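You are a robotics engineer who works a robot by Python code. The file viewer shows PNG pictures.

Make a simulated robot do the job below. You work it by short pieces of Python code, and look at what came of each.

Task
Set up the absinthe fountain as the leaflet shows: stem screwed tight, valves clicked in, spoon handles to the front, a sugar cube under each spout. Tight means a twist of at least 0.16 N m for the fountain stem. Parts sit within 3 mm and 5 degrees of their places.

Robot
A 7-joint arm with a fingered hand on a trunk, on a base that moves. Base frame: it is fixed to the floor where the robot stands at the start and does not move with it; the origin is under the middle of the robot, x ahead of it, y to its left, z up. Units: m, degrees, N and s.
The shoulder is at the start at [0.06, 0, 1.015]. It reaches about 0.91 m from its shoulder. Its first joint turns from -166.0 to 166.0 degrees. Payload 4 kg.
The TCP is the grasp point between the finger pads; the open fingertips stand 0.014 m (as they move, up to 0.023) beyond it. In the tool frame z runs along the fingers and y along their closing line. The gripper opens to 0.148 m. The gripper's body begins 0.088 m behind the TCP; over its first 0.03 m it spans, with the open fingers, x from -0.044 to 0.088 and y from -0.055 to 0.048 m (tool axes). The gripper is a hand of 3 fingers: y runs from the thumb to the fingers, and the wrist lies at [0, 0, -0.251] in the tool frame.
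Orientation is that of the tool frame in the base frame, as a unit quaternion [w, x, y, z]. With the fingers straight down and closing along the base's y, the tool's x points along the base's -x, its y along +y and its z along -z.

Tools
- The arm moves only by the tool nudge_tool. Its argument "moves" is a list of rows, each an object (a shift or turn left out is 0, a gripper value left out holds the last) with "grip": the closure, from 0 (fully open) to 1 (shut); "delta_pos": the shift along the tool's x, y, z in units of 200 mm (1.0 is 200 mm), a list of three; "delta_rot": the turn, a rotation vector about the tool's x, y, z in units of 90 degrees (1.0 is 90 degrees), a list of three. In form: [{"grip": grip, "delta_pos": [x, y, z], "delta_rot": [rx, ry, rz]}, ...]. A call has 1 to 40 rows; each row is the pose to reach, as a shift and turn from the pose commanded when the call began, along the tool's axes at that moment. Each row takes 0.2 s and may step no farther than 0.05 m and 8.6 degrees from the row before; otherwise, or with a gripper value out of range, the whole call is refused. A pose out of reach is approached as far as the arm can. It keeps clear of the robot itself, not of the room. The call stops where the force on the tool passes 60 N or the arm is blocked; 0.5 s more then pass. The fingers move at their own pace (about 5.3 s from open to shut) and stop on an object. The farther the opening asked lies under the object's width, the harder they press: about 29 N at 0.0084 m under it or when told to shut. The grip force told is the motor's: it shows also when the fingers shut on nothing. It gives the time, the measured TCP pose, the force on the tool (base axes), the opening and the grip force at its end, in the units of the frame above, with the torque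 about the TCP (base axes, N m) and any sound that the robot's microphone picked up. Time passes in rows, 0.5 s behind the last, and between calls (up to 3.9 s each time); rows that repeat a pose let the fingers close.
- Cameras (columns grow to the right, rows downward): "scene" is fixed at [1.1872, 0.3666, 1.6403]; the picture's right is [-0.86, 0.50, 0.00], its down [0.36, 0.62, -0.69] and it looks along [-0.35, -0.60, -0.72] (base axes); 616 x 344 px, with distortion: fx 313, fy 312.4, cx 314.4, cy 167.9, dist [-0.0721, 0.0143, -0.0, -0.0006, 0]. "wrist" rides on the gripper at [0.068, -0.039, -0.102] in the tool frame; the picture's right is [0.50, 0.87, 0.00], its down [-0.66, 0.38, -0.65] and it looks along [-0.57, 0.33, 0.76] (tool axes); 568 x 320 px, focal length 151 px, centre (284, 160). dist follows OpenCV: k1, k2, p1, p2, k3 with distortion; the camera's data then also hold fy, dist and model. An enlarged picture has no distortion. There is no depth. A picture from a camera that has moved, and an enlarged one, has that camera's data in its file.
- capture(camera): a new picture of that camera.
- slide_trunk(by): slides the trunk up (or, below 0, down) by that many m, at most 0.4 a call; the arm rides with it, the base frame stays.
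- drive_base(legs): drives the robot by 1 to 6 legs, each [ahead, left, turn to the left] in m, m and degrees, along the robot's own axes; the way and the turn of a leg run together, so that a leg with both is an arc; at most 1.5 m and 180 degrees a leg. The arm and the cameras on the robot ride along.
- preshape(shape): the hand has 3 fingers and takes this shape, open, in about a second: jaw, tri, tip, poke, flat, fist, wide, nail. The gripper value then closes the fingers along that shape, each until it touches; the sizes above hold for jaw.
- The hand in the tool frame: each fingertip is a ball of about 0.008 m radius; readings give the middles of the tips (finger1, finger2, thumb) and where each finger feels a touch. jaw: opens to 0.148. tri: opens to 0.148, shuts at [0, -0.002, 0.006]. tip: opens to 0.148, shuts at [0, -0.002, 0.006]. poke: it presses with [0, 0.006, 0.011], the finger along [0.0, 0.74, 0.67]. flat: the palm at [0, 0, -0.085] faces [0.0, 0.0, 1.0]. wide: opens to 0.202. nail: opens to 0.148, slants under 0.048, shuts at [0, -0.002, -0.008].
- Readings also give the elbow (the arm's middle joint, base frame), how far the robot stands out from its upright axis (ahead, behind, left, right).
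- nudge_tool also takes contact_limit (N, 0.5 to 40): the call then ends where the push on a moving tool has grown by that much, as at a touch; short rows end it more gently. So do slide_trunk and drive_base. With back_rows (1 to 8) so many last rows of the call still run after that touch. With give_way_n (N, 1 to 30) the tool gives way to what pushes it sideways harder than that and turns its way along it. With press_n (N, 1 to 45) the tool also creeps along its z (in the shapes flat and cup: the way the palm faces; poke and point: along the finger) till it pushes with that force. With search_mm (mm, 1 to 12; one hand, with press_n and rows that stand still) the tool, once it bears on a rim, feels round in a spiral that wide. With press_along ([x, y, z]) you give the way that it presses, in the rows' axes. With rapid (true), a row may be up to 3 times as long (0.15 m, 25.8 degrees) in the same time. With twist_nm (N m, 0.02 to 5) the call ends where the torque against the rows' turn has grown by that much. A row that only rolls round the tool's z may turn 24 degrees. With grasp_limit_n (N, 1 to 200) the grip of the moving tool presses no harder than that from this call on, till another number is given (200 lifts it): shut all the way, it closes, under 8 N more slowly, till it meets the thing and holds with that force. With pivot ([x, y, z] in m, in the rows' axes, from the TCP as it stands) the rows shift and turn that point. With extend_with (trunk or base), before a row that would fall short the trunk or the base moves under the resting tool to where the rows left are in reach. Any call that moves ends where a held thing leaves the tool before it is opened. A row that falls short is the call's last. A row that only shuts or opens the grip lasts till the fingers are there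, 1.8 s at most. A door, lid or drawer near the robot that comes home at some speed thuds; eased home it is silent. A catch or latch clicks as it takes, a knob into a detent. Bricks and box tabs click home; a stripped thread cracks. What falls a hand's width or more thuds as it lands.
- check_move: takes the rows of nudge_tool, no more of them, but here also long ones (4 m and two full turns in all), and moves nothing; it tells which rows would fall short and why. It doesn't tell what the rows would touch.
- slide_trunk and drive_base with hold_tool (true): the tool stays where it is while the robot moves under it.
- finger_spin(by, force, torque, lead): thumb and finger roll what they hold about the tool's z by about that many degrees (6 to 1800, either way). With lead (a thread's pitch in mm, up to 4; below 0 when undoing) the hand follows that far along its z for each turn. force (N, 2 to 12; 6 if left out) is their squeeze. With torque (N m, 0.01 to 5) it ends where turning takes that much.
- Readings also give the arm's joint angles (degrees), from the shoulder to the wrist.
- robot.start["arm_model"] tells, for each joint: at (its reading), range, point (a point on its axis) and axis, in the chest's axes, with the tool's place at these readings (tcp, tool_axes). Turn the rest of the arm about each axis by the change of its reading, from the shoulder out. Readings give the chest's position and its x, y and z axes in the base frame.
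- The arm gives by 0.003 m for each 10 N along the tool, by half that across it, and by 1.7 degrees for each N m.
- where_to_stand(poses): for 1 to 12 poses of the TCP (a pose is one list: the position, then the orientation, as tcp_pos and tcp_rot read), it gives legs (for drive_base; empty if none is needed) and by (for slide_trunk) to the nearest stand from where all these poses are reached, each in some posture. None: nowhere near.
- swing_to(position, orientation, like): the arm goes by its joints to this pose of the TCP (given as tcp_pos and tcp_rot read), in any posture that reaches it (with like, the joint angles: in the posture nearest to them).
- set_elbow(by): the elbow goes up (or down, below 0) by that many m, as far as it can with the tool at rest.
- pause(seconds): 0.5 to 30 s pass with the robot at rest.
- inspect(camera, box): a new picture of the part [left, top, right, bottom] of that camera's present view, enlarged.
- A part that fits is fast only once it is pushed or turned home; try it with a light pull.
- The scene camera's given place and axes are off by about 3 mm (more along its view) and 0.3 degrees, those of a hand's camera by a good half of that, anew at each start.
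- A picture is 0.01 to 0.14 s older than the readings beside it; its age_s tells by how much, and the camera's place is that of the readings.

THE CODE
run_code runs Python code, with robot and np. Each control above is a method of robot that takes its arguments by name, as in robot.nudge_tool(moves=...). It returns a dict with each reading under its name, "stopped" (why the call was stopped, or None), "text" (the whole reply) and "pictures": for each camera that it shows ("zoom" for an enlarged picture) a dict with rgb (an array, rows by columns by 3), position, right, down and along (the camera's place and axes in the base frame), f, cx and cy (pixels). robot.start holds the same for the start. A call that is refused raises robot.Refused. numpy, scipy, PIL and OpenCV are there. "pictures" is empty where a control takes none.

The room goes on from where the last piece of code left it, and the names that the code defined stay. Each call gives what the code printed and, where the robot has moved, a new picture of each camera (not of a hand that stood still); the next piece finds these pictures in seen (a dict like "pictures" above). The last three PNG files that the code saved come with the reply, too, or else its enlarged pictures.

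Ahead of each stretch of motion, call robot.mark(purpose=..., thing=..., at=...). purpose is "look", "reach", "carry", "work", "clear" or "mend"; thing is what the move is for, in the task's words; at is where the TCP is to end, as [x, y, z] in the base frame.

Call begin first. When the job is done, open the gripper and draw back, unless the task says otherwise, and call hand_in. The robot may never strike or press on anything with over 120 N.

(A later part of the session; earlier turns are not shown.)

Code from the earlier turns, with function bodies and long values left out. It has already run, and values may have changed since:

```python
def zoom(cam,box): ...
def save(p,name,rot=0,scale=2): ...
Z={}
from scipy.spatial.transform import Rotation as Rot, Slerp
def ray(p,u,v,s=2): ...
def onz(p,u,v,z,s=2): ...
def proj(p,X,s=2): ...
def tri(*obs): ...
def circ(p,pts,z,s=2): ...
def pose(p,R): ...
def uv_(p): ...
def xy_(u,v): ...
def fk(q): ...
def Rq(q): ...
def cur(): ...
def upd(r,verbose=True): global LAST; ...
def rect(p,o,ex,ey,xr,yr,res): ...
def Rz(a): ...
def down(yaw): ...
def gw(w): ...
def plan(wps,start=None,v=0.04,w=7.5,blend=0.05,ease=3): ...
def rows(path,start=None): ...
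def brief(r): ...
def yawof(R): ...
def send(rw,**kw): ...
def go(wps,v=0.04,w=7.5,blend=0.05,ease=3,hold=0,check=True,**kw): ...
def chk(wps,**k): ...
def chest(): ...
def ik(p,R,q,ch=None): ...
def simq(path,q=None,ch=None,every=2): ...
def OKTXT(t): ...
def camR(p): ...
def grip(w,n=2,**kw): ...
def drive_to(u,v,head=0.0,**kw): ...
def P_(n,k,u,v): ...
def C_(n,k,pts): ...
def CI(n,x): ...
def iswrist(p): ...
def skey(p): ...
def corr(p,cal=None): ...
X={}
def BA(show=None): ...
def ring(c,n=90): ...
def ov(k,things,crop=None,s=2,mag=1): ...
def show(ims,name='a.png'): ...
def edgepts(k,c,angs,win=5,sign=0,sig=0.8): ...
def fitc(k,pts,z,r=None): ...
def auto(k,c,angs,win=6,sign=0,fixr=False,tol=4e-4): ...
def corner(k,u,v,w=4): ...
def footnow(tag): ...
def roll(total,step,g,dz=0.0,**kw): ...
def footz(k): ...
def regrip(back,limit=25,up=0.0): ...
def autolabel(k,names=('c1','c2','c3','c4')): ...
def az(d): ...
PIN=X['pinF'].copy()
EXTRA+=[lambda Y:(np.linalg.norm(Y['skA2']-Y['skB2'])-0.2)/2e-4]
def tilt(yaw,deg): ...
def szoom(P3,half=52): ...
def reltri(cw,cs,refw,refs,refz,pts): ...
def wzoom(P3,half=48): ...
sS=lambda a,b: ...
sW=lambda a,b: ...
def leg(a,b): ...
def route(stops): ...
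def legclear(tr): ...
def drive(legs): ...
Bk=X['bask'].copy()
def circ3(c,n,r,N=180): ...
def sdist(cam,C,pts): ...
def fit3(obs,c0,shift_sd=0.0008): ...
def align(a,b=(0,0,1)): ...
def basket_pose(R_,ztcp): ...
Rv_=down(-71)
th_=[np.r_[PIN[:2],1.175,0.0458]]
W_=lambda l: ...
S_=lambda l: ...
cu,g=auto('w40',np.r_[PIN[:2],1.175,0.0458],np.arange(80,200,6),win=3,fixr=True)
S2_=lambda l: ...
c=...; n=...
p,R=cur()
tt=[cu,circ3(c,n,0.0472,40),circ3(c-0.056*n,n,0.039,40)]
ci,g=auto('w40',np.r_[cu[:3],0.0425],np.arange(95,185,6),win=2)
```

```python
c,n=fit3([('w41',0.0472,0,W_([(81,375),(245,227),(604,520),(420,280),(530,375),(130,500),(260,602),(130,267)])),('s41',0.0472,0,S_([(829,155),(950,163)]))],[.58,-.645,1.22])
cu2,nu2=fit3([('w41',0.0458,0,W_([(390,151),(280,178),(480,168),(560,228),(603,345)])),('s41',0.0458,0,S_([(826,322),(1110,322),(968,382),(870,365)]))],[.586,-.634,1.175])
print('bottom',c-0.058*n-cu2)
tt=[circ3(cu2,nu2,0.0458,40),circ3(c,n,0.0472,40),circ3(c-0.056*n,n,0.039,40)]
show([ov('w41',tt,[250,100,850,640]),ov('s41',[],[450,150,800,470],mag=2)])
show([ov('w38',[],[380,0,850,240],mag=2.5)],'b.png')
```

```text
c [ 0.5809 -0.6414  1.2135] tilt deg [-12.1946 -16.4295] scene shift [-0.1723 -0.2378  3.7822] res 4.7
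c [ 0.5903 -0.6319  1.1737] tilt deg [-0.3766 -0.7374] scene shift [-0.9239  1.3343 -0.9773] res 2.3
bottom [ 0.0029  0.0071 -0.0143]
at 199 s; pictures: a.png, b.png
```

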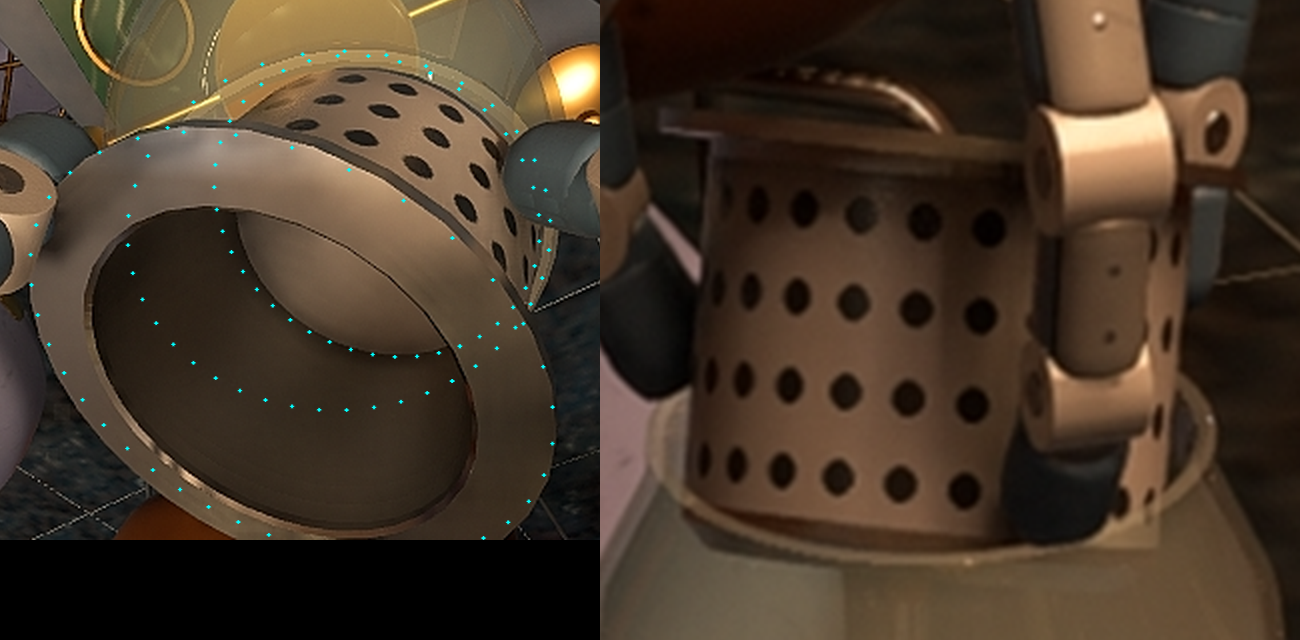

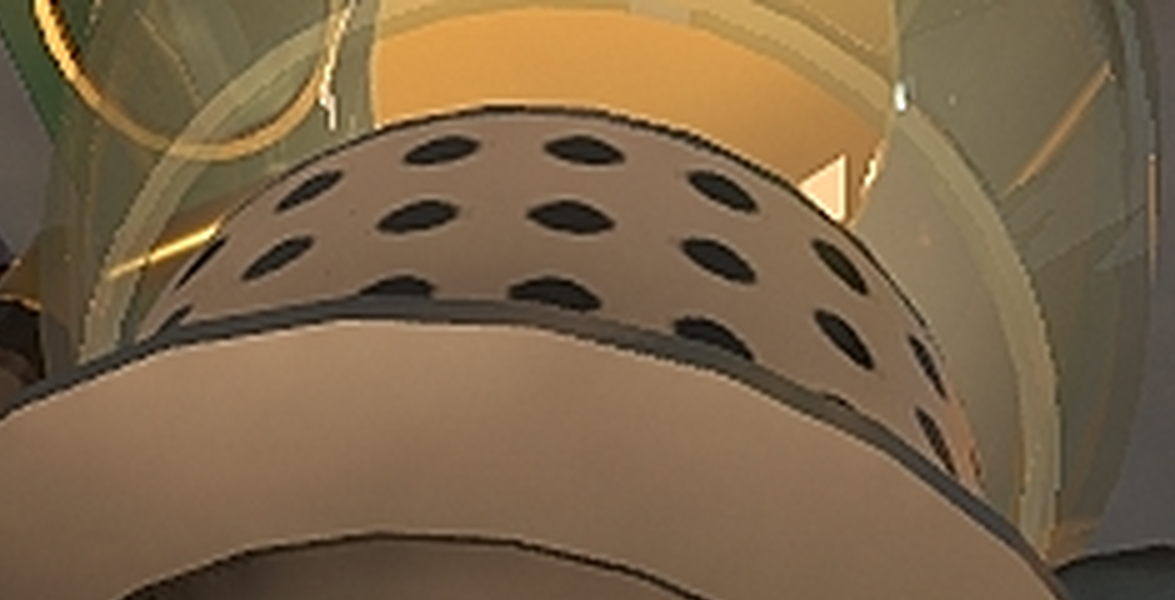

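```python
robot.mark(purpose='mend',thing='ice basket',at=[0.584,-0.637,1.218])
p,R=cur()
r=go([(p+[0,0,0.012],Rv_,None),(p+[-0.0015,-0.003,0.027],Rv_,None)],v=0.004,blend=0.005,ease=2,hold=2)
Z['w42']=zoom('wrist',[190,55,378,205]);Z['s42']=szoom([0.586,-0.634,1.21])
show([ov('w42',th_,[250,50,850,640]),ov('s42',th_,[450,120,800,470],mag=2)])
```

```text
{'time_s': 201.3, 'tcp_pos': [0.5863, -0.6361, 1.2173], 'force': [0.1, 0.0, 0.1], 'torque': [0.01, -0.01, 0.02], 'grip_width': 0.0826, 'grip_force': 0.1, 'joint angles': [-6.2, 18.2, 11.0, 77.4, -3.1, 84.9, 70.7]} STOP: None
  z axis [-0.0039 -0.0021 -1.    ] yaw -70.62 chest z 1.1539
   mean force: [-0.14, -0.3, -0.04]
   fingertips: [[0.0425, 0.0228, 0.0059], [-0.0393, 0.022, 0.0056], [0.0004, -0.0525, 0.0065]]
   touch: [-, -, [0.0002, -0.0475, -0.0037]]
   joints allow a turn about the tool's z of: [110.0, -280.0]
at 201 s; pictures: scene, wrist, a.png
```

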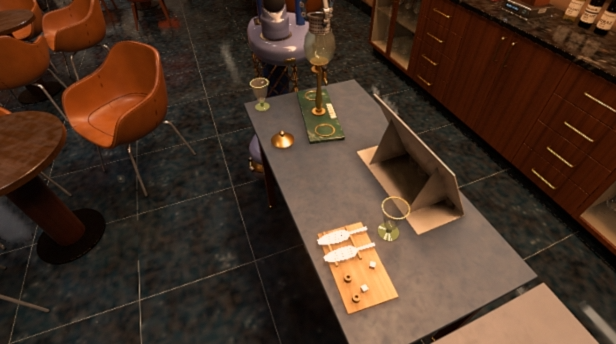

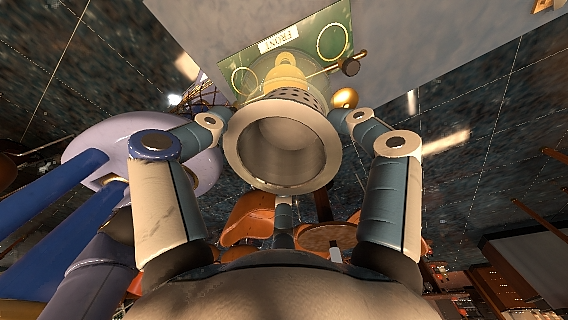

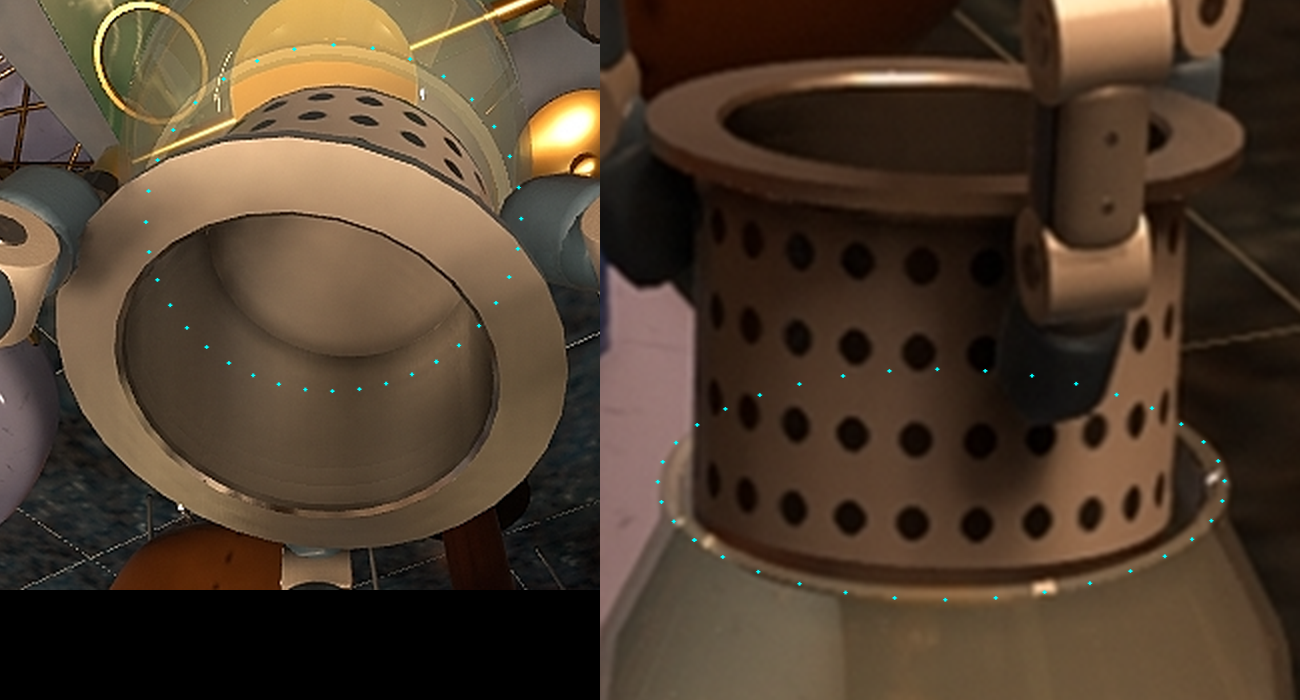

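```python
W_=lambda l:[(a+250,b+50) for a,b in l];S2_=lambda l:[(450+(a-600)/2,120+b/2) for a,b in l]
c,n=fit3([('w42',0.0472,0,W_([(56,315),(300,139),(568,350),(330,546),(130,475),(500,478),(470,208),(130,186)])),('w42',0.0352,0,W_([(115,340),(290,211),(499,380),(335,517)])),
 ('s42',0.0472,0,S2_([(648,112),(1246,133),(930,58),(950,190)])),('s42',0.039,-0.05,S2_([(693,490),(1174,500)]))],[.586,-.634,1.226])
cu,g=auto('w42',np.r_[PIN[:2],1.175,0.0458],np.arange(80,200,6),win=3,fixr=True);print('urn in wrist',cu[:2]-PIN[:2],len(g))
print('top',c-cu[:3],'bottom',c-0.06*n-cu[:3])
tt=[cu,circ3(c,n,0.0472,40),circ3(c-0.056*n,n,0.039,40)]
show([ov('w42',tt,[370,70,800,300],mag=3)],'a.png');show([ov('s42',[],[470,320,780,450],mag=4)],'b.png')
show([ov('s33b',[np.r_[Bk[:2],0.781,0.039],np.r_[Bk[:2],0.7864,0.039]],[410,290,690,420],mag=4)],'c.png')
```

```text
c [ 0.5836 -0.6398  1.2278] tilt deg [-4.4401 -5.5273] scene shift [-0.3136  0.8051 -0.7338] res 10.1
urn in wrist [-0.0013 -0.0014] 20
top [-0.0014 -0.0047  0.0528] bottom [ 0.0032  0.0011 -0.0067]
at 201 s; pictures: a.png, b.png, c.png
```

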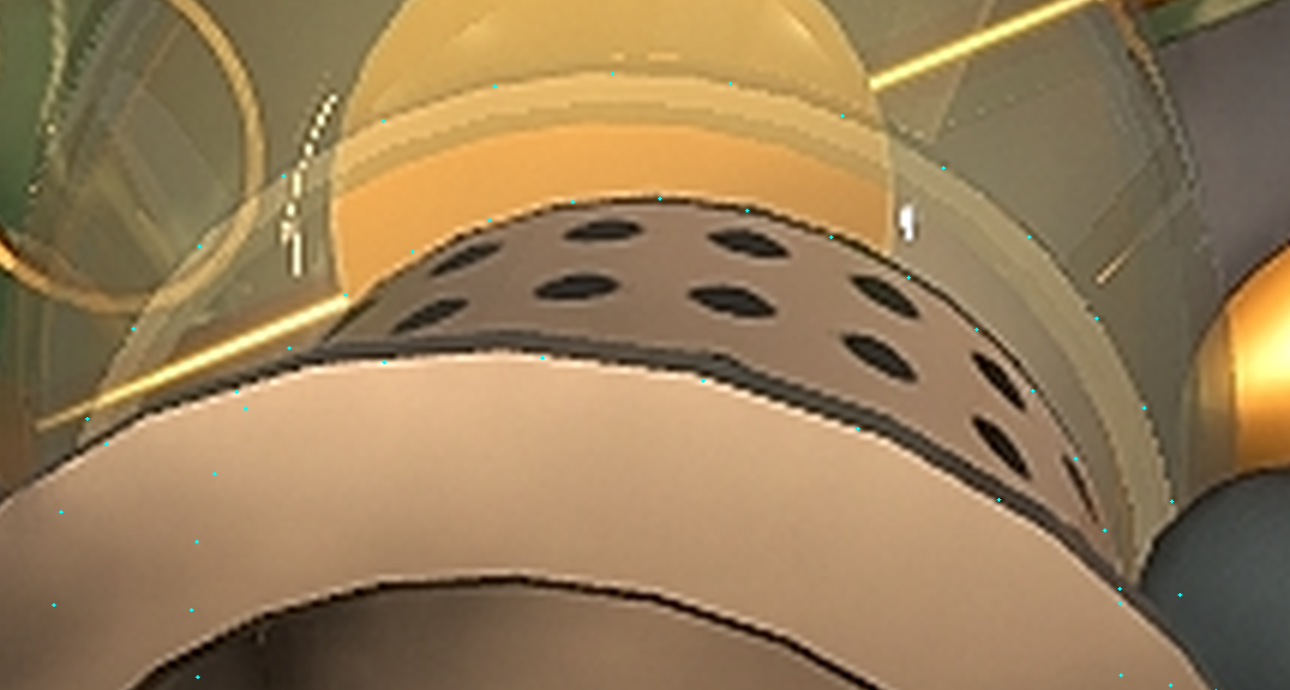

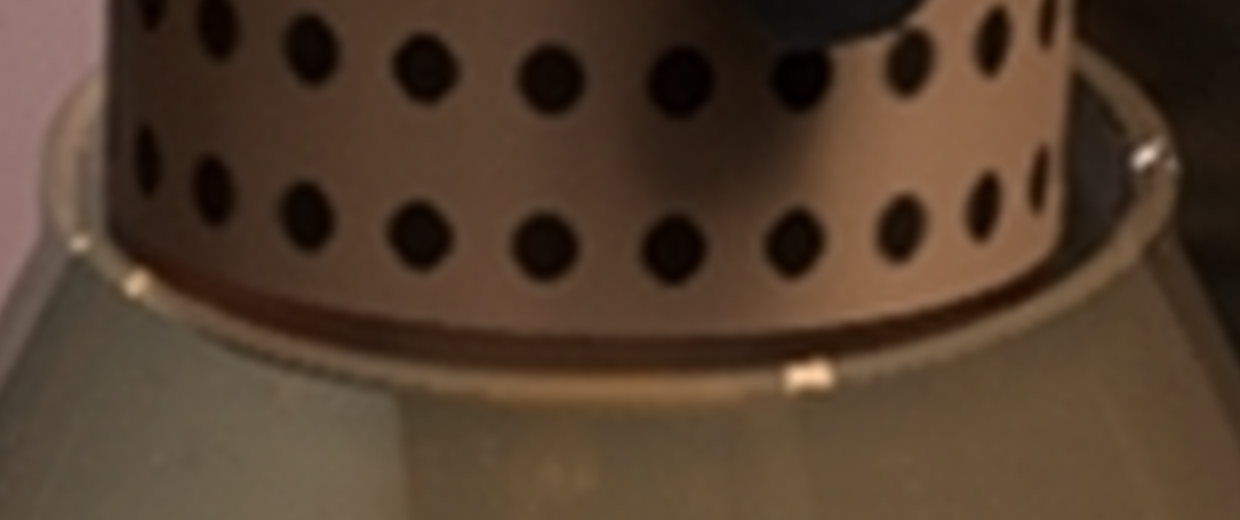

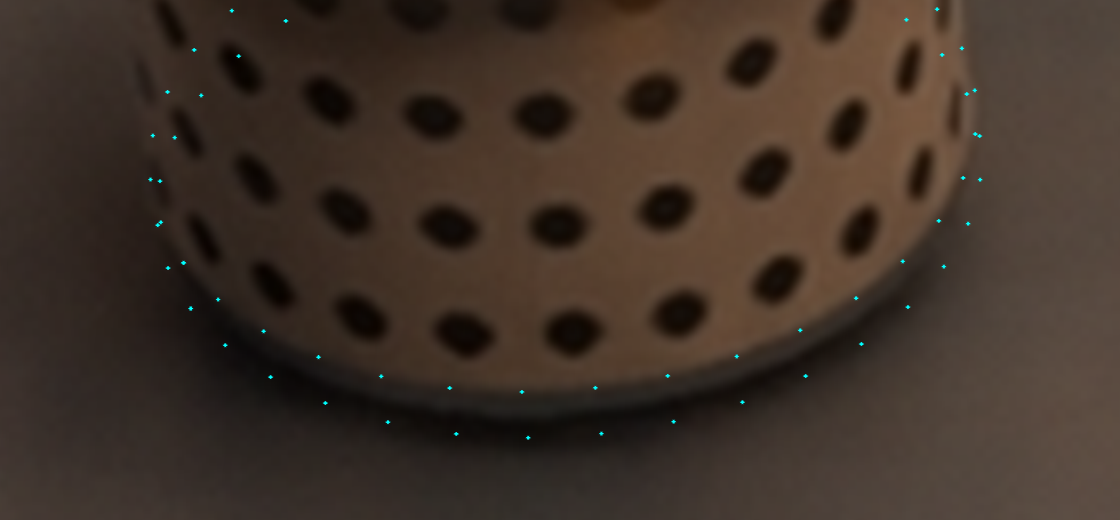

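```python
p,R=cur()
path=[(p,R,gw(0.068))]*2+plan([(p+[0,-0.002,0.003],R,gw(0.068))],v=0.001,ease=1);path+=[path[-1]]*3
r=send(rows(path),grasp_limit_n=4)
Z['w43']=zoom('wrist',[190,55,378,205]);Z['s43']=szoom([0.586,-0.634,1.21])
show([ov('w43',[],[250,50,850,640],mag=1.5)],'a.png');show([ov('s43',[],[450,120,800,470],mag=3)],'b.png')
```

```text
{'time_s': 203.7, 'tcp_pos': [0.5865, -0.6396, 1.2199], 'force': [0.1, -0.7, -0.6], 'torque': [0.0, -0.01, 0.0], 'grip_width': 0.0786, 'grip_force': 3.3, 'joint angles': [-6.1, 17.9, 10.9, 77.4, -3.1, 85.3, 70.6]} STOP: None
  z axis [-0.0039 -0.0021 -1.    ] yaw -70.62 chest z 1.1539
   mean force: [-0.47, 0.1, -0.91]
   fingertips: [[0.0375, 0.022, 0.0051], [-0.0364, 0.0225, 0.0061], [0.0001, -0.0512, 0.0064]]
   touch: [[0.0329, 0.0185, 0.006], [-0.033, 0.0198, 0.0026], [-0.0005, -0.0472, -0.0028]]
   joints allow a turn about the tool's z of: [110.0, -280.0]
at 204 s; pictures: scene, wrist, a.png, b.png
```

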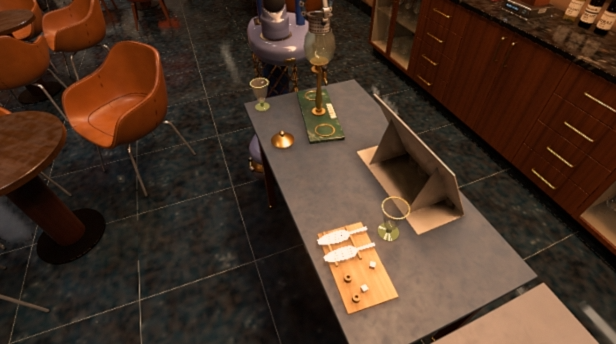

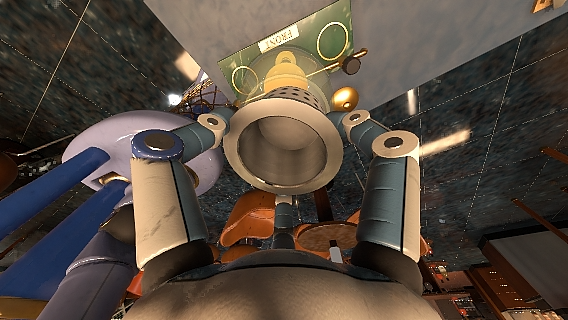

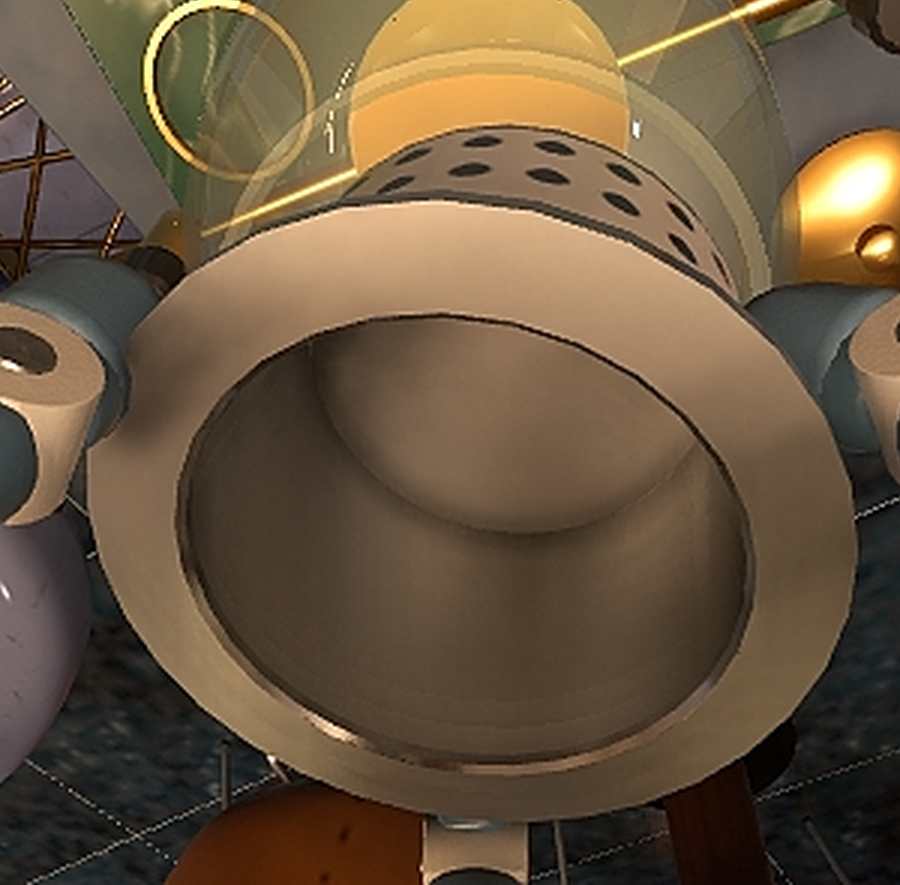

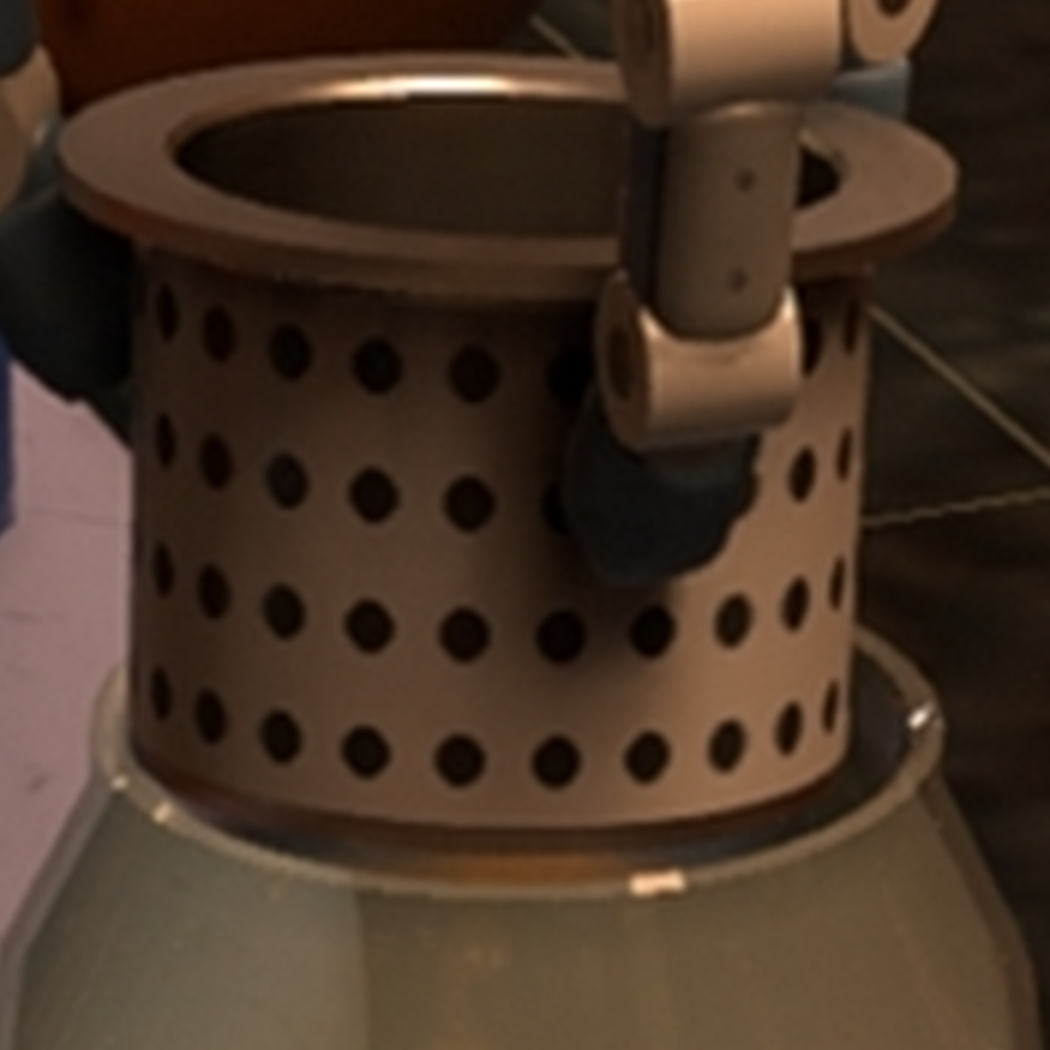

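```python
W_=lambda l:[(a/1.5+250,b/1.5+50) for a,b in l];S2_=lambda l:[(450+a/3,120+b/3) for a,b in l]
cu,g=auto('w43',np.r_[PIN[:2],1.175,0.0458],np.arange(70,205,5),win=3,fixr=True)
cs_,gs=auto('s43',np.r_[PIN[:2],1.175,0.0458],np.arange(-40,165,10),win=2,fixr=True);print('urn wrist',cu[:2]-PIN[:2],len(g),'scene',cs_[:2]-PIN[:2],len(gs))
c,n=fit3([('w43',0.0472,0,W_([(87,480),(440,202),(857,520),(490,820),(200,716),(755,718),(700,293),(200,270)])),('w43',0.039,-0.057,W_([(500,125),(380,170),(640,160),(725,255)])),
 ('s43',0.0472,0,S2_([(61,150),(959,182),(460,53),(500,266)])),('s43',0.039,-0.056,S2_([(130,740),(850,740),(520,828)]))],[.586,-.634,1.23])
print('top',c-cu[:3],'bottom',c-0.058*n-cu[:3],'vs scene',c-0.058*n-cs_[:3])
show([ov('w43',[cu,circ3(c,n,0.0472,40),circ3(c-0.057*n,n,0.039,40)],[370,70,800,300],mag=2.5)],'a.png')
```

```text
urn wrist [-0.0018 -0.0004] 27 scene [-0.0003  0.0001] 7
c [ 0.5839 -0.6396  1.2309] tilt deg [-5.0246 -5.6515] scene shift [ 0.1629  0.0662 -0.3595] res 9.7
top [-0.0006 -0.0054  0.0559] bottom [ 0.0044  0.0003 -0.0016] vs scene [ 0.003  -0.0003 -0.0016]
at 204 s; pictures: a.png
```

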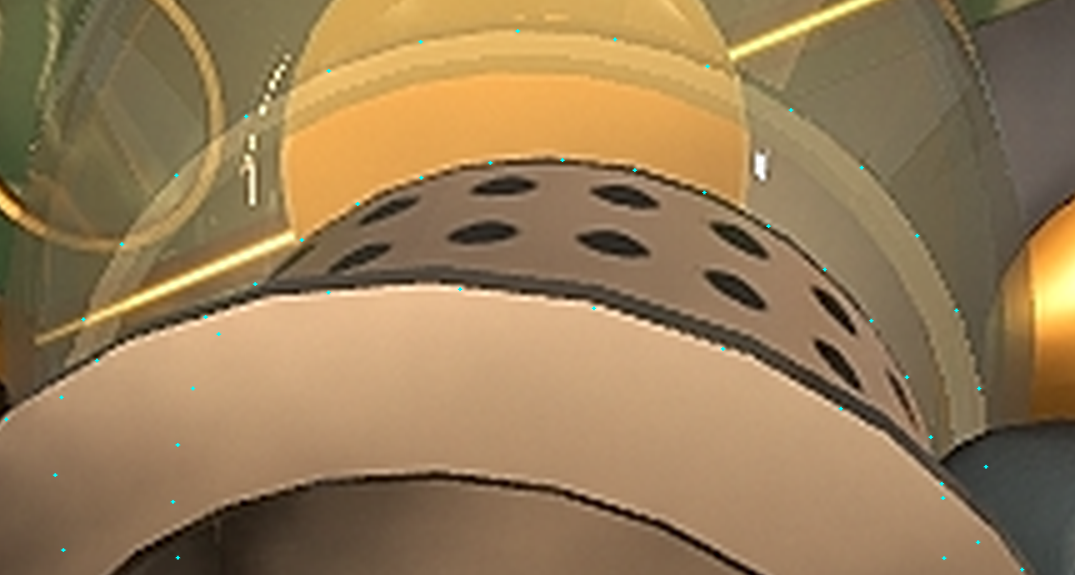

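```python
robot.mark(purpose='carry',thing='ice basket',at=[0.586,-0.634,1.186])
p,R=cur();bot=c-0.058*n;botT=R.inv().apply(bot-p);R2=align(n)*R
tb=bot+[-0.0040,-0.0004,0.001];p2=tb-R2.apply(botT)
r=go([(p2,R2,None),(p2+[0,0,-0.026],R2,None)],v=0.003,w=1.6,blend=0.001,ease=1,contact_limit=2.5)
Z['w44']=zoom('wrist',[190,55,378,205]);Z['s44']=szoom([0.586,-0.634,1.21])
show([ov('w44',th_,[250,50,850,640]),ov('s44',th_,[450,120,800,470],mag=2)])
```

```text
{'time_s': 206.9, 'tcp_pos': [0.5853, -0.6336, 1.196], 'force': [-0.4, 0.2, -1.5], 'torque': [-0.03, 0.0, -0.01], 'grip_width': 0.0786, 'grip_force': 3.9, 'joint angles': [-4.6, 23.6, 10.9, 73.7, 0.5, 89.0, 68.5]} STOP: None
  z axis [-0.0887 -0.101  -0.9909] yaw -70.44 chest z 1.1539
   fingertips: [[0.0375, 0.022, 0.0051], [-0.0364, 0.0225, 0.0061], [0.0001, -0.0512, 0.0064]]
   touch: [[0.0329, 0.0189, 0.0057], [-0.0333, 0.0197, 0.0025], [0.0002, -0.0456, -0.0035]]
   joints allow a turn about the tool's z of: [110.0, -280.0]
at 207 s; pictures: scene, wrist, a.png
```

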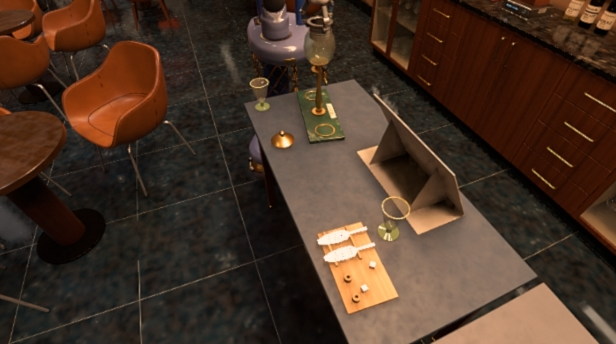

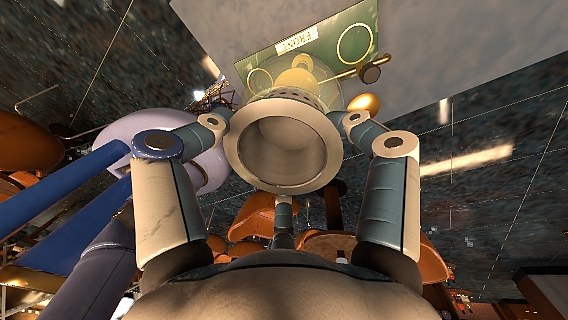

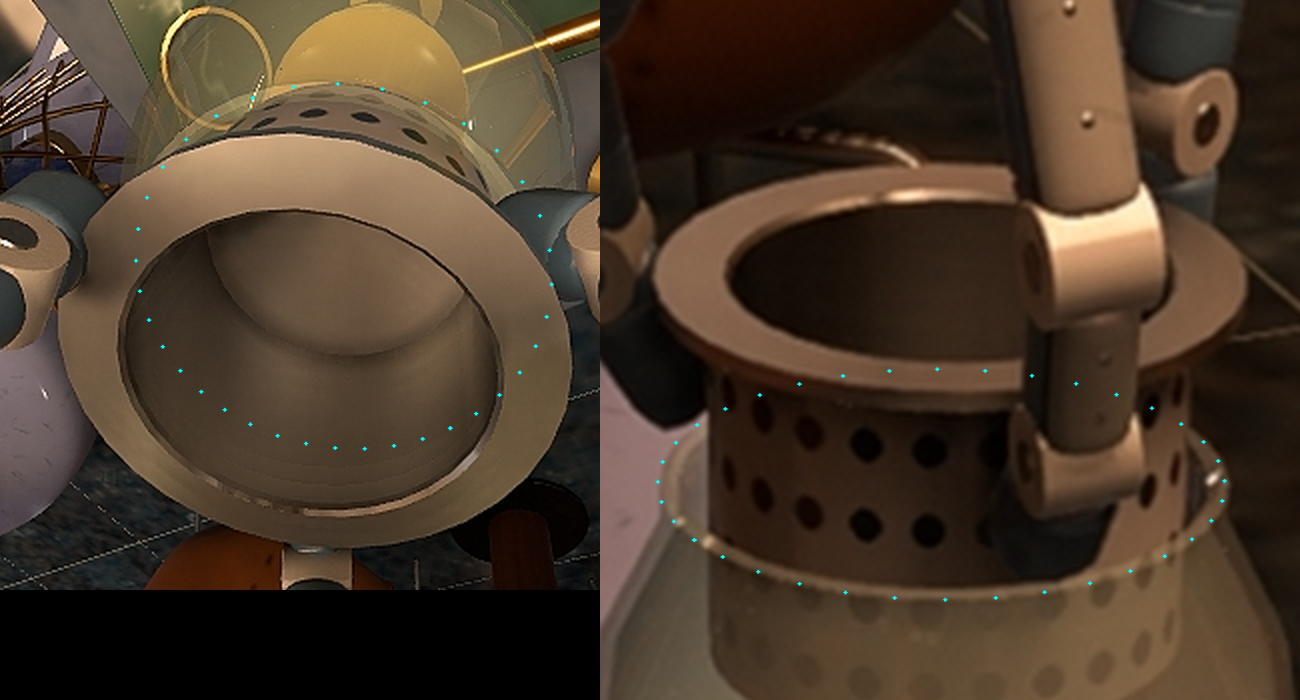

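```python
p,R=cur();xy=np.array([0.5880,-0.6343])
sl=Slerp([0,1],Rot.concatenate([R,Rv_]))
path=[]
for s,z,w_ in [(0.2,1.195,0.082),(0.4,1.194,0.082),(0.6,1.193,0.0855),(0.8,1.192,0.0855),(1,1.191,0.0855),(1,1.190,0.089),(1,1.1895,0.089),(1,1.189,0.0925),(1,1.188,0.0925),(1,1.187,0.096),(1,1.186,0.096),(1,1.1855,0.0995),(1,1.185,0.0995),(1,1.185,0.108)]:
    path.append((np.r_[p[:2]+(xy-p[:2])*s,z],sl(s),gw(w_)))
r=send(rows(path))
Z['w45']=zoom('wrist',[190,55,378,205]);Z['s45']=szoom([0.586,-0.634,1.21])
tt=[np.r_[PIN[:2],1.179,0.0472]]
show([ov('w45',tt,[250,50,850,640]),ov('s45',tt,[450,170,800,520],mag=2)])
```

```text
{'time_s': 210.6, 'tcp_pos': [0.5881, -0.6359, 1.1859], 'force': [0.9, -0.1, 0.1], 'torque': [0.01, 0.01, -0.02], 'grip_width': 0.1043, 'grip_force': 0.1, 'joint angles': [-6.2, 18.6, 10.3, 82.5, -3.1, 79.4, 70.7]} STOP: None
  z axis [-0.0051 -0.0037 -1.    ] yaw -71.04 chest z 1.1539
   fingertips: [[0.0534, 0.0313, 0.006], [-0.053, 0.0311, 0.0063], [-0.0005, -0.0625, 0.0048]]
   joints allow a turn about the tool's z of: [110.0, -280.0]
at 211 s; pictures: scene, wrist, a.png
```

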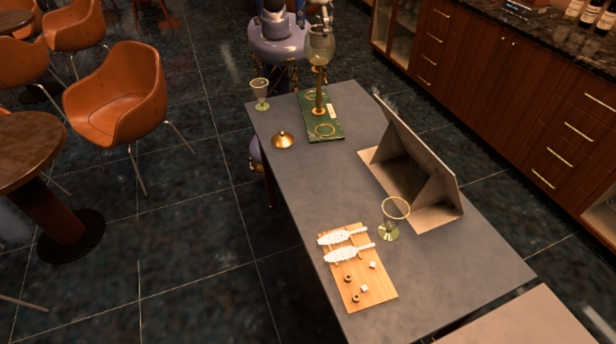

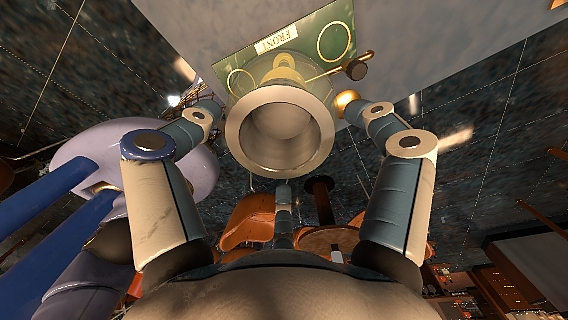

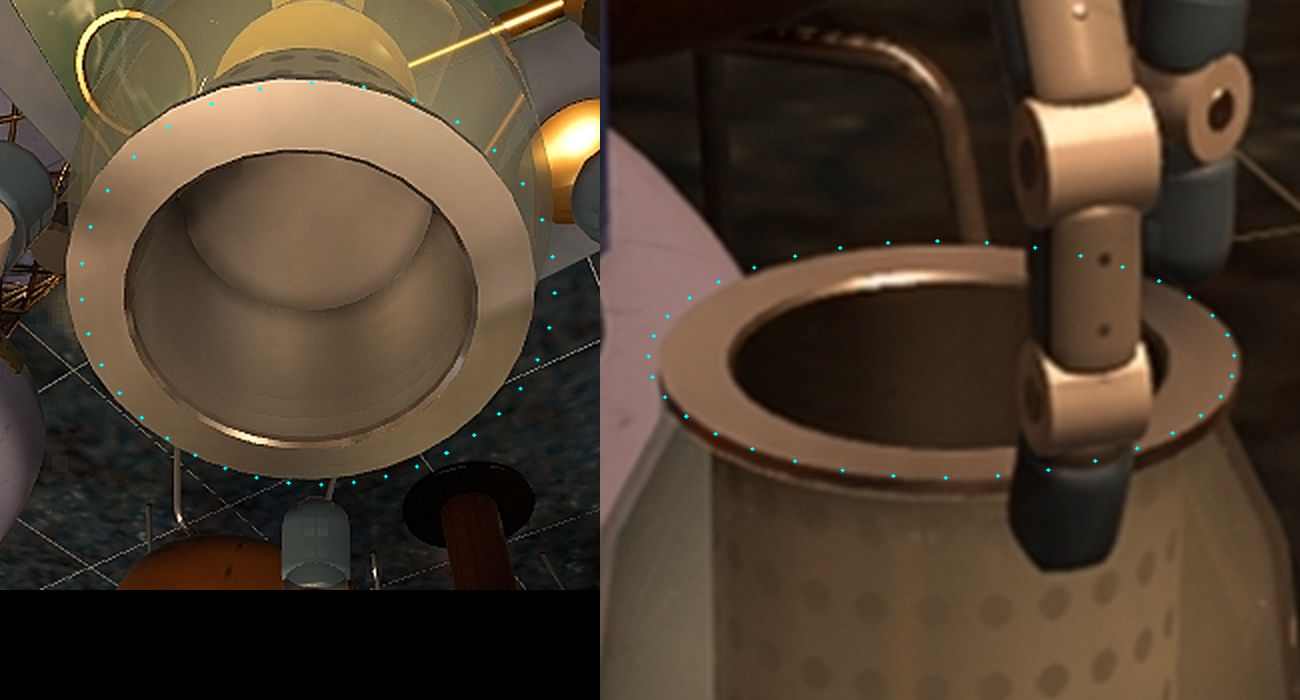

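```python
cb,g=auto('w45',np.r_[PIN[:2]+[-0.002,-0.002],1.178,0.0472],np.arange(0,360,15),win=6,fixr=True);print('basket wrist',cb[:2]-PIN[:2],len(g))
cb2,g=auto('s45',np.r_[PIN[:2]+[-0.001,0],1.178,0.0472],np.r_[np.arange(-130,50,12),130,140,150,160,170],win=2,fixr=True);print('basket scene',cb2[:2]-PIN[:2],len(g))
CI('lid0',[.807,-.553,.797,.047]);C_('lid0','s33b',[(583,550),(859,540),(715,637),(745,457)]);C_('lid0','w5b',[(562,490),(759,550),(625,429),(692,606)])
CI('knob0',[.807,-.553,.826,.0105]);C_('knob0','s33b',[(681.5,464),(745,462),(714,482)])
EXTRA+=[lambda Y:(Y['lid0'][:2]-Y['knob0'][:2])/2e-4]
BA(['lid0','knob0','pinF'])
L0=X['lid0'].copy()
show([ov('s33b',['lid0']+[np.r_[L0[:2],z,0.0108] for z in (X['knob0'][2],X['knob0'][2]-0.01)],[570,420,880,660],mag=3)])
```

```text
basket wrist [-0.0026 -0.0023] 20
basket scene [-0.0016 -0.0004] 17
scene [-1.5433  0.7537 -2.4788  3.0597 -0.0235  0.6016] wrist [ 0.1219 -0.2718 -0.3632 -1.3849  0.7224 -0.8299]
lid0 [ 0.8071 -0.5552  0.7898  0.0488] sd mm [0.4 0.5 1.7 0.2]
knob0 [ 0.8071 -0.5552  0.8275  0.011 ] sd mm [0.5 0.6 1.8 0.3]
pinF [ 0.5858 -0.634   1.0393] sd mm [0.4 0.4 1.7]
at 211 s; pictures: a.png
```

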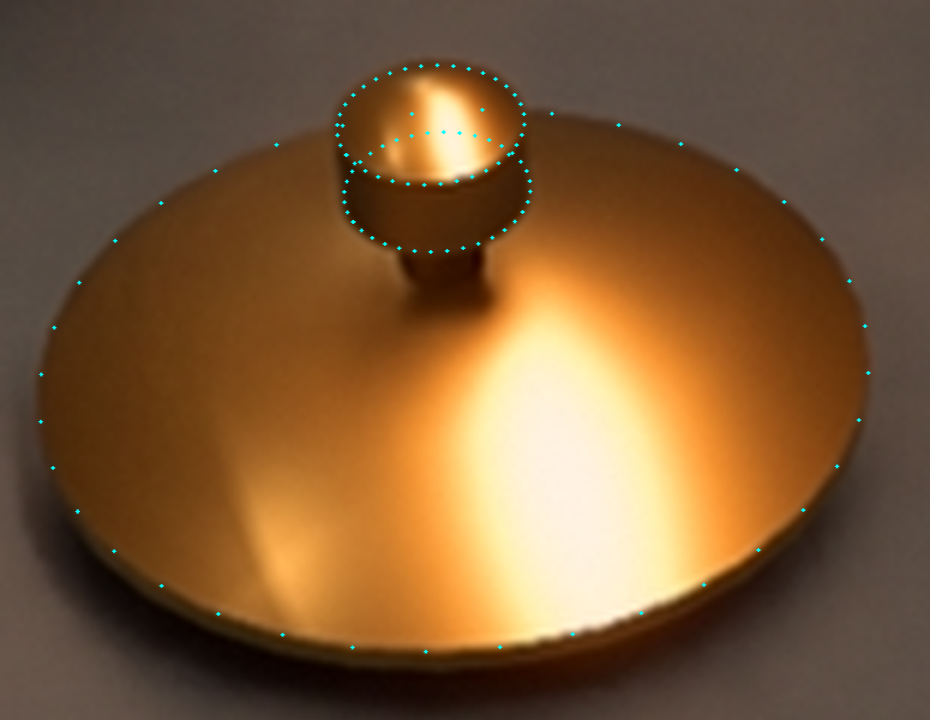

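```python
robot.mark(purpose='reach',thing='lid',at=[0.807,-0.555,0.828])
p,R=cur();Rl=down(-71)
r=go([(p+[0,0,0.05],Rl,gw(0.108)),([0.78,-0.565,1.22],Rl,gw(0.036)),(np.r_[L0[:2],1.0],Rl,None),(np.r_[L0[:2],0.858],Rl,None)],v=0.038,blend=0.06,hold=1)
Z['w46']=zoom('wrist',[215,70,355,170]);Z['s46']=szoom([0.586,-0.634,1.13],60)
show([ov('w46',['lid0','knob0'],[250,0,900,640]),ov('s46',['skL','skR',np.r_[PIN[:2],1.178,0.0472]],[420,100,820,692])])
```

```text
{'time_s': 214.9, 'tcp_pos': [0.8075, -0.5544, 0.8576], 'force': [0.3, 0.2, 0.4], 'torque': [0.02, 0.02, 0.0], 'grip_width': 0.0359, 'grip_force': 0.1, 'joint angles': [9.5, 63.1, 4.7, 64.1, -5.1, 52.8, 49.9]} STOP: None
  z axis [ 0.0007  0.0044 -1.    ] yaw -71.04 chest z 1.1541
   fingertips: [[0.0223, 0.013, 0.0051], [-0.0233, 0.0134, 0.0061], [0.0004, -0.0258, 0.0054]]
   joints allow a turn about the tool's z of: [150.0, -250.0]
at 215 s; pictures: scene, wrist, a.png
```

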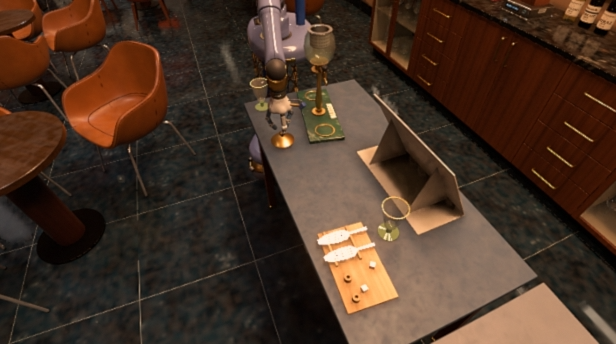

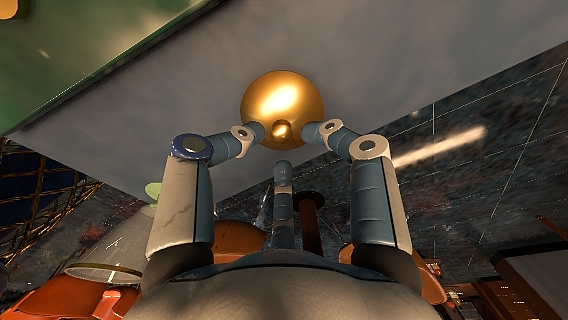

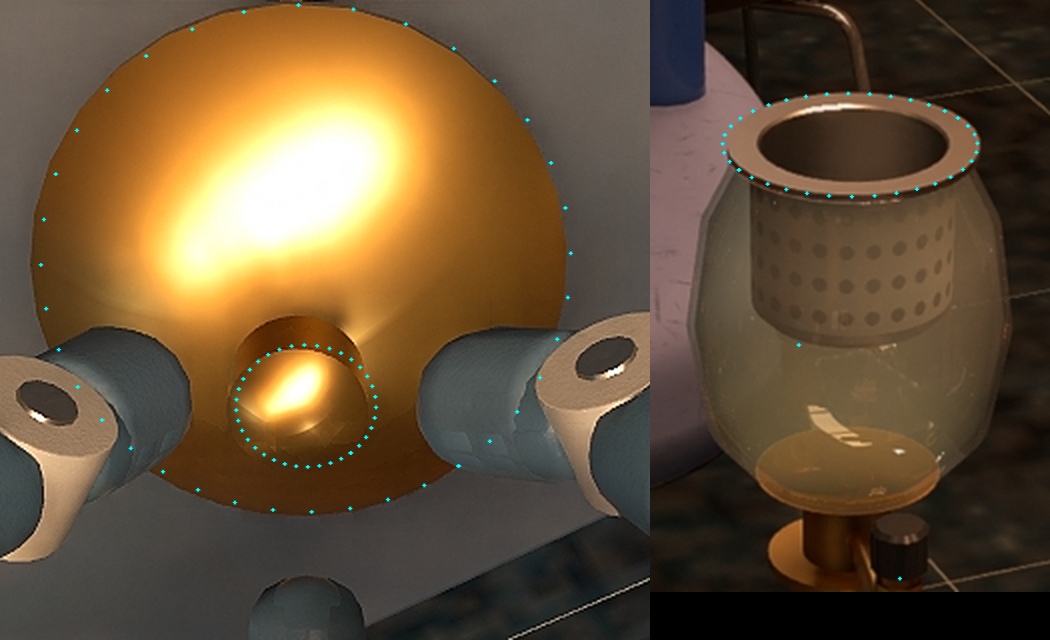

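```python
r=go([([0.8065,-0.5560,0.8275],Rl,None)],v=0.015)
r=grip(0.005,n=2,grasp_limit_n=10)
assert len(r['touch'])==3 and r['grip_width']>0.012
Z['w47']=zoom('wrist',[215,70,355,180])
robot.mark(purpose='carry',thing='lid',at=[0.585,-0.635,1.22])
p,R=cur()
r=go([(p+[0,0,0.04],Rl,None)],v=0.018,ease=2,hold=1)
Z['w48']=zoom('wrist',[215,70,355,180]);Z['s48']=szoom(cur()[0])
show([ov('w47',['lid0'],[230,0,900,640],mag=0.7),ov('w48',[],[230,0,900,640],mag=0.7),ov('s48',[],[420,200,820,600])])
```

```text
{'time_s': 216.4, 'tcp_pos': [0.8078, -0.5545, 0.8272], 'force': [0.7, -0.2, 1.2], 'torque': [-0.02, 0.02, 0.0], 'grip_width': 0.0359, 'grip_force': 0.0, 'joint angles': [9.3, 66.1, 4.4, 63.7, -5.1, 50.2, 49.9]} STOP: None
  z axis [ 0.0007  0.0044 -1.    ] yaw -71.04 chest z 1.1541
   fingertips: [[0.0223, 0.013, 0.0051], [-0.0233, 0.0134, 0.0061], [0.0004, -0.0258, 0.0054]]
   joints allow a turn about the tool's z of: [150.0, -250.0]
{'time_s': 217.6, 'tcp_pos': [0.8075, -0.5559, 0.8275], 'force': [0.2, -0.8, -0.4], 'torque': [0.0, -0.02, 0.02], 'grip_width': 0.0199, 'grip_force': 6.5, 'joint angles': [9.3, 66.1, 4.4, 63.7, -5.1, 50.1, 49.9]} STOP: None
  z axis [ 0.0007  0.0044 -1.    ] yaw -71.04 chest z 1.1541
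   mean force: [-0.41, -0.16, 0.19]
   fingertips: [[0.0144, 0.0078, 0.0049], [-0.0155, 0.0088, 0.0041], [0.0002, -0.0152, 0.0053]]
   touch: [[0.0094, 0.0059, 0.0053], [-0.0111, 0.0051, 0.0045], [0.0006, -0.0099, 0.0051]]
   joints allow a turn about the tool's z of: [150.0, -250.0]
{'time_s': 218.6, 'tcp_pos': [0.8071, -0.5543, 0.8691], 'force': [-0.7, 0.8, -1.2], 'torque': [-0.01, -0.02, -0.01], 'grip_width': 0.0191, 'grip_force': 9.4, 'joint angles': [9.4, 62.0, 4.4, 64.2, -4.6, 54.1, 49.6]} STOP: None
  z axis [-0.004  -0.0021 -1.    ] yaw -71.04 chest z 1.1541
   fingertips: [[0.0144, 0.0078, 0.0049], [-0.0155, 0.0088, 0.0041], [0.0004, -0.0146, 0.0051]]
   touch: [[0.0086, 0.0063, 0.0052], [-0.0101, 0.005, 0.0046], [0.0007, -0.0095, 0.0047]]
   joints allow a turn about the tool's z of: [150.0, -250.0]
at 219 s; pictures: scene, wrist, a.png
```

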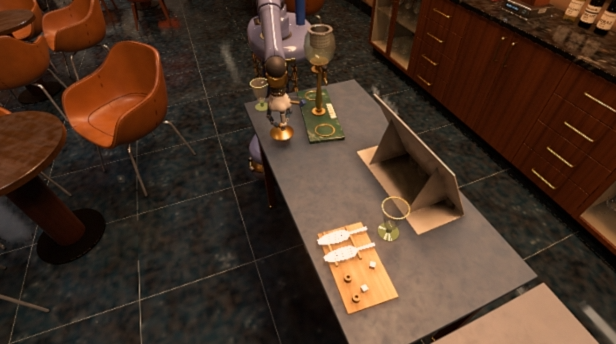

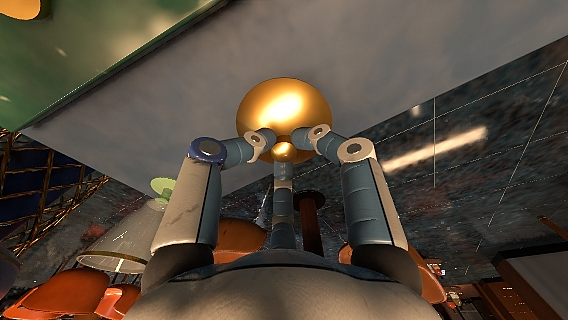

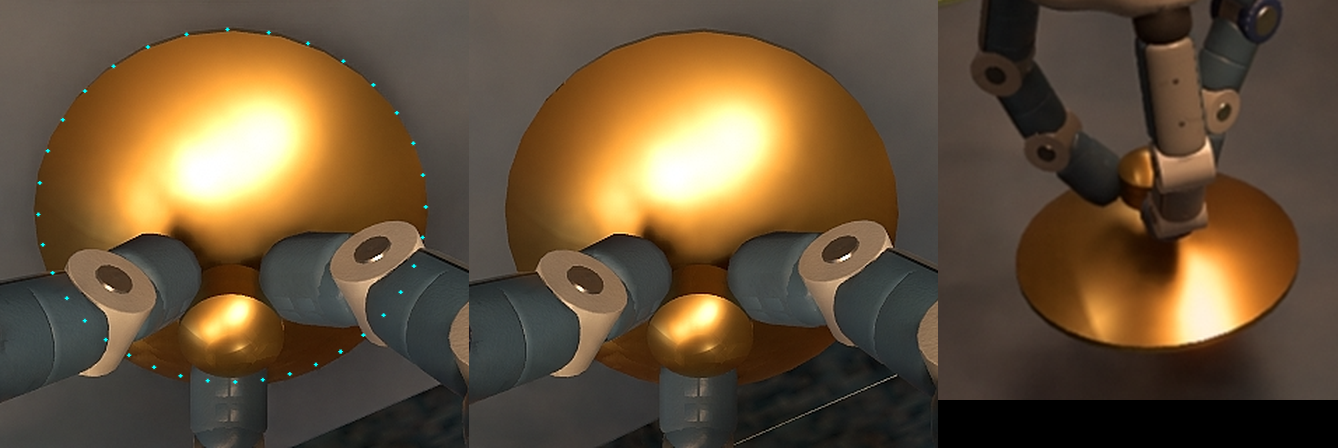

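```python
p,R=cur();tg=np.array([0.5838,-0.6357,1.241])
r=go([(p+[-0.01,0,0.15],Rl,None),([0.75,-0.575,1.265],Rl,None),(tg+[0.04,0.015,0.015],Rl,None),(tg,Rl,None)],v=0.03,blend=0.06,ease=4,hold=2)
Z['w49']=zoom('wrist',[215,62,355,150]);Z['s49']=szoom([0.586,-0.634,1.21])
p,R=cur();cl=np.r_[p[:2],p[2]-0.0377,0.0488];cb=np.r_[0.5838,-0.6357,1.178,0.0472]
show([ov('w49',[cl,cb],[180,0,950,560]),ov('s49',[cl,cb],[450,200,800,450],mag=2)])
```

```text
{'time_s': 223.9, 'tcp_pos': [0.5821, -0.6359, 1.2392], 'force': [0.5, 0.0, -2.5], 'torque': [0.02, -0.01, 0.0], 'grip_width': 0.0189, 'grip_force': 10.0, 'joint angles': [-7.9, 18.6, 10.1, 73.0, -3.5, 88.9, 71.7]} STOP: None
  z axis [ 0.0053 -0.0063 -1.    ] yaw -71.04 chest z 1.1544
   mean force: [-0.23, -0.16, -1.44]
   fingertips: [[0.0144, 0.0078, 0.0049], [-0.0147, 0.008, 0.0057], [0.0004, -0.0146, 0.0051]]
   touch: [[0.0091, 0.0052, 0.0051], [-0.0113, 0.0049, 0.0049], [0.0015, -0.0096, 0.0047]]
   joints allow a turn about the tool's z of: [100.0, -280.0]
at 224 s; pictures: scene, wrist, a.png
```

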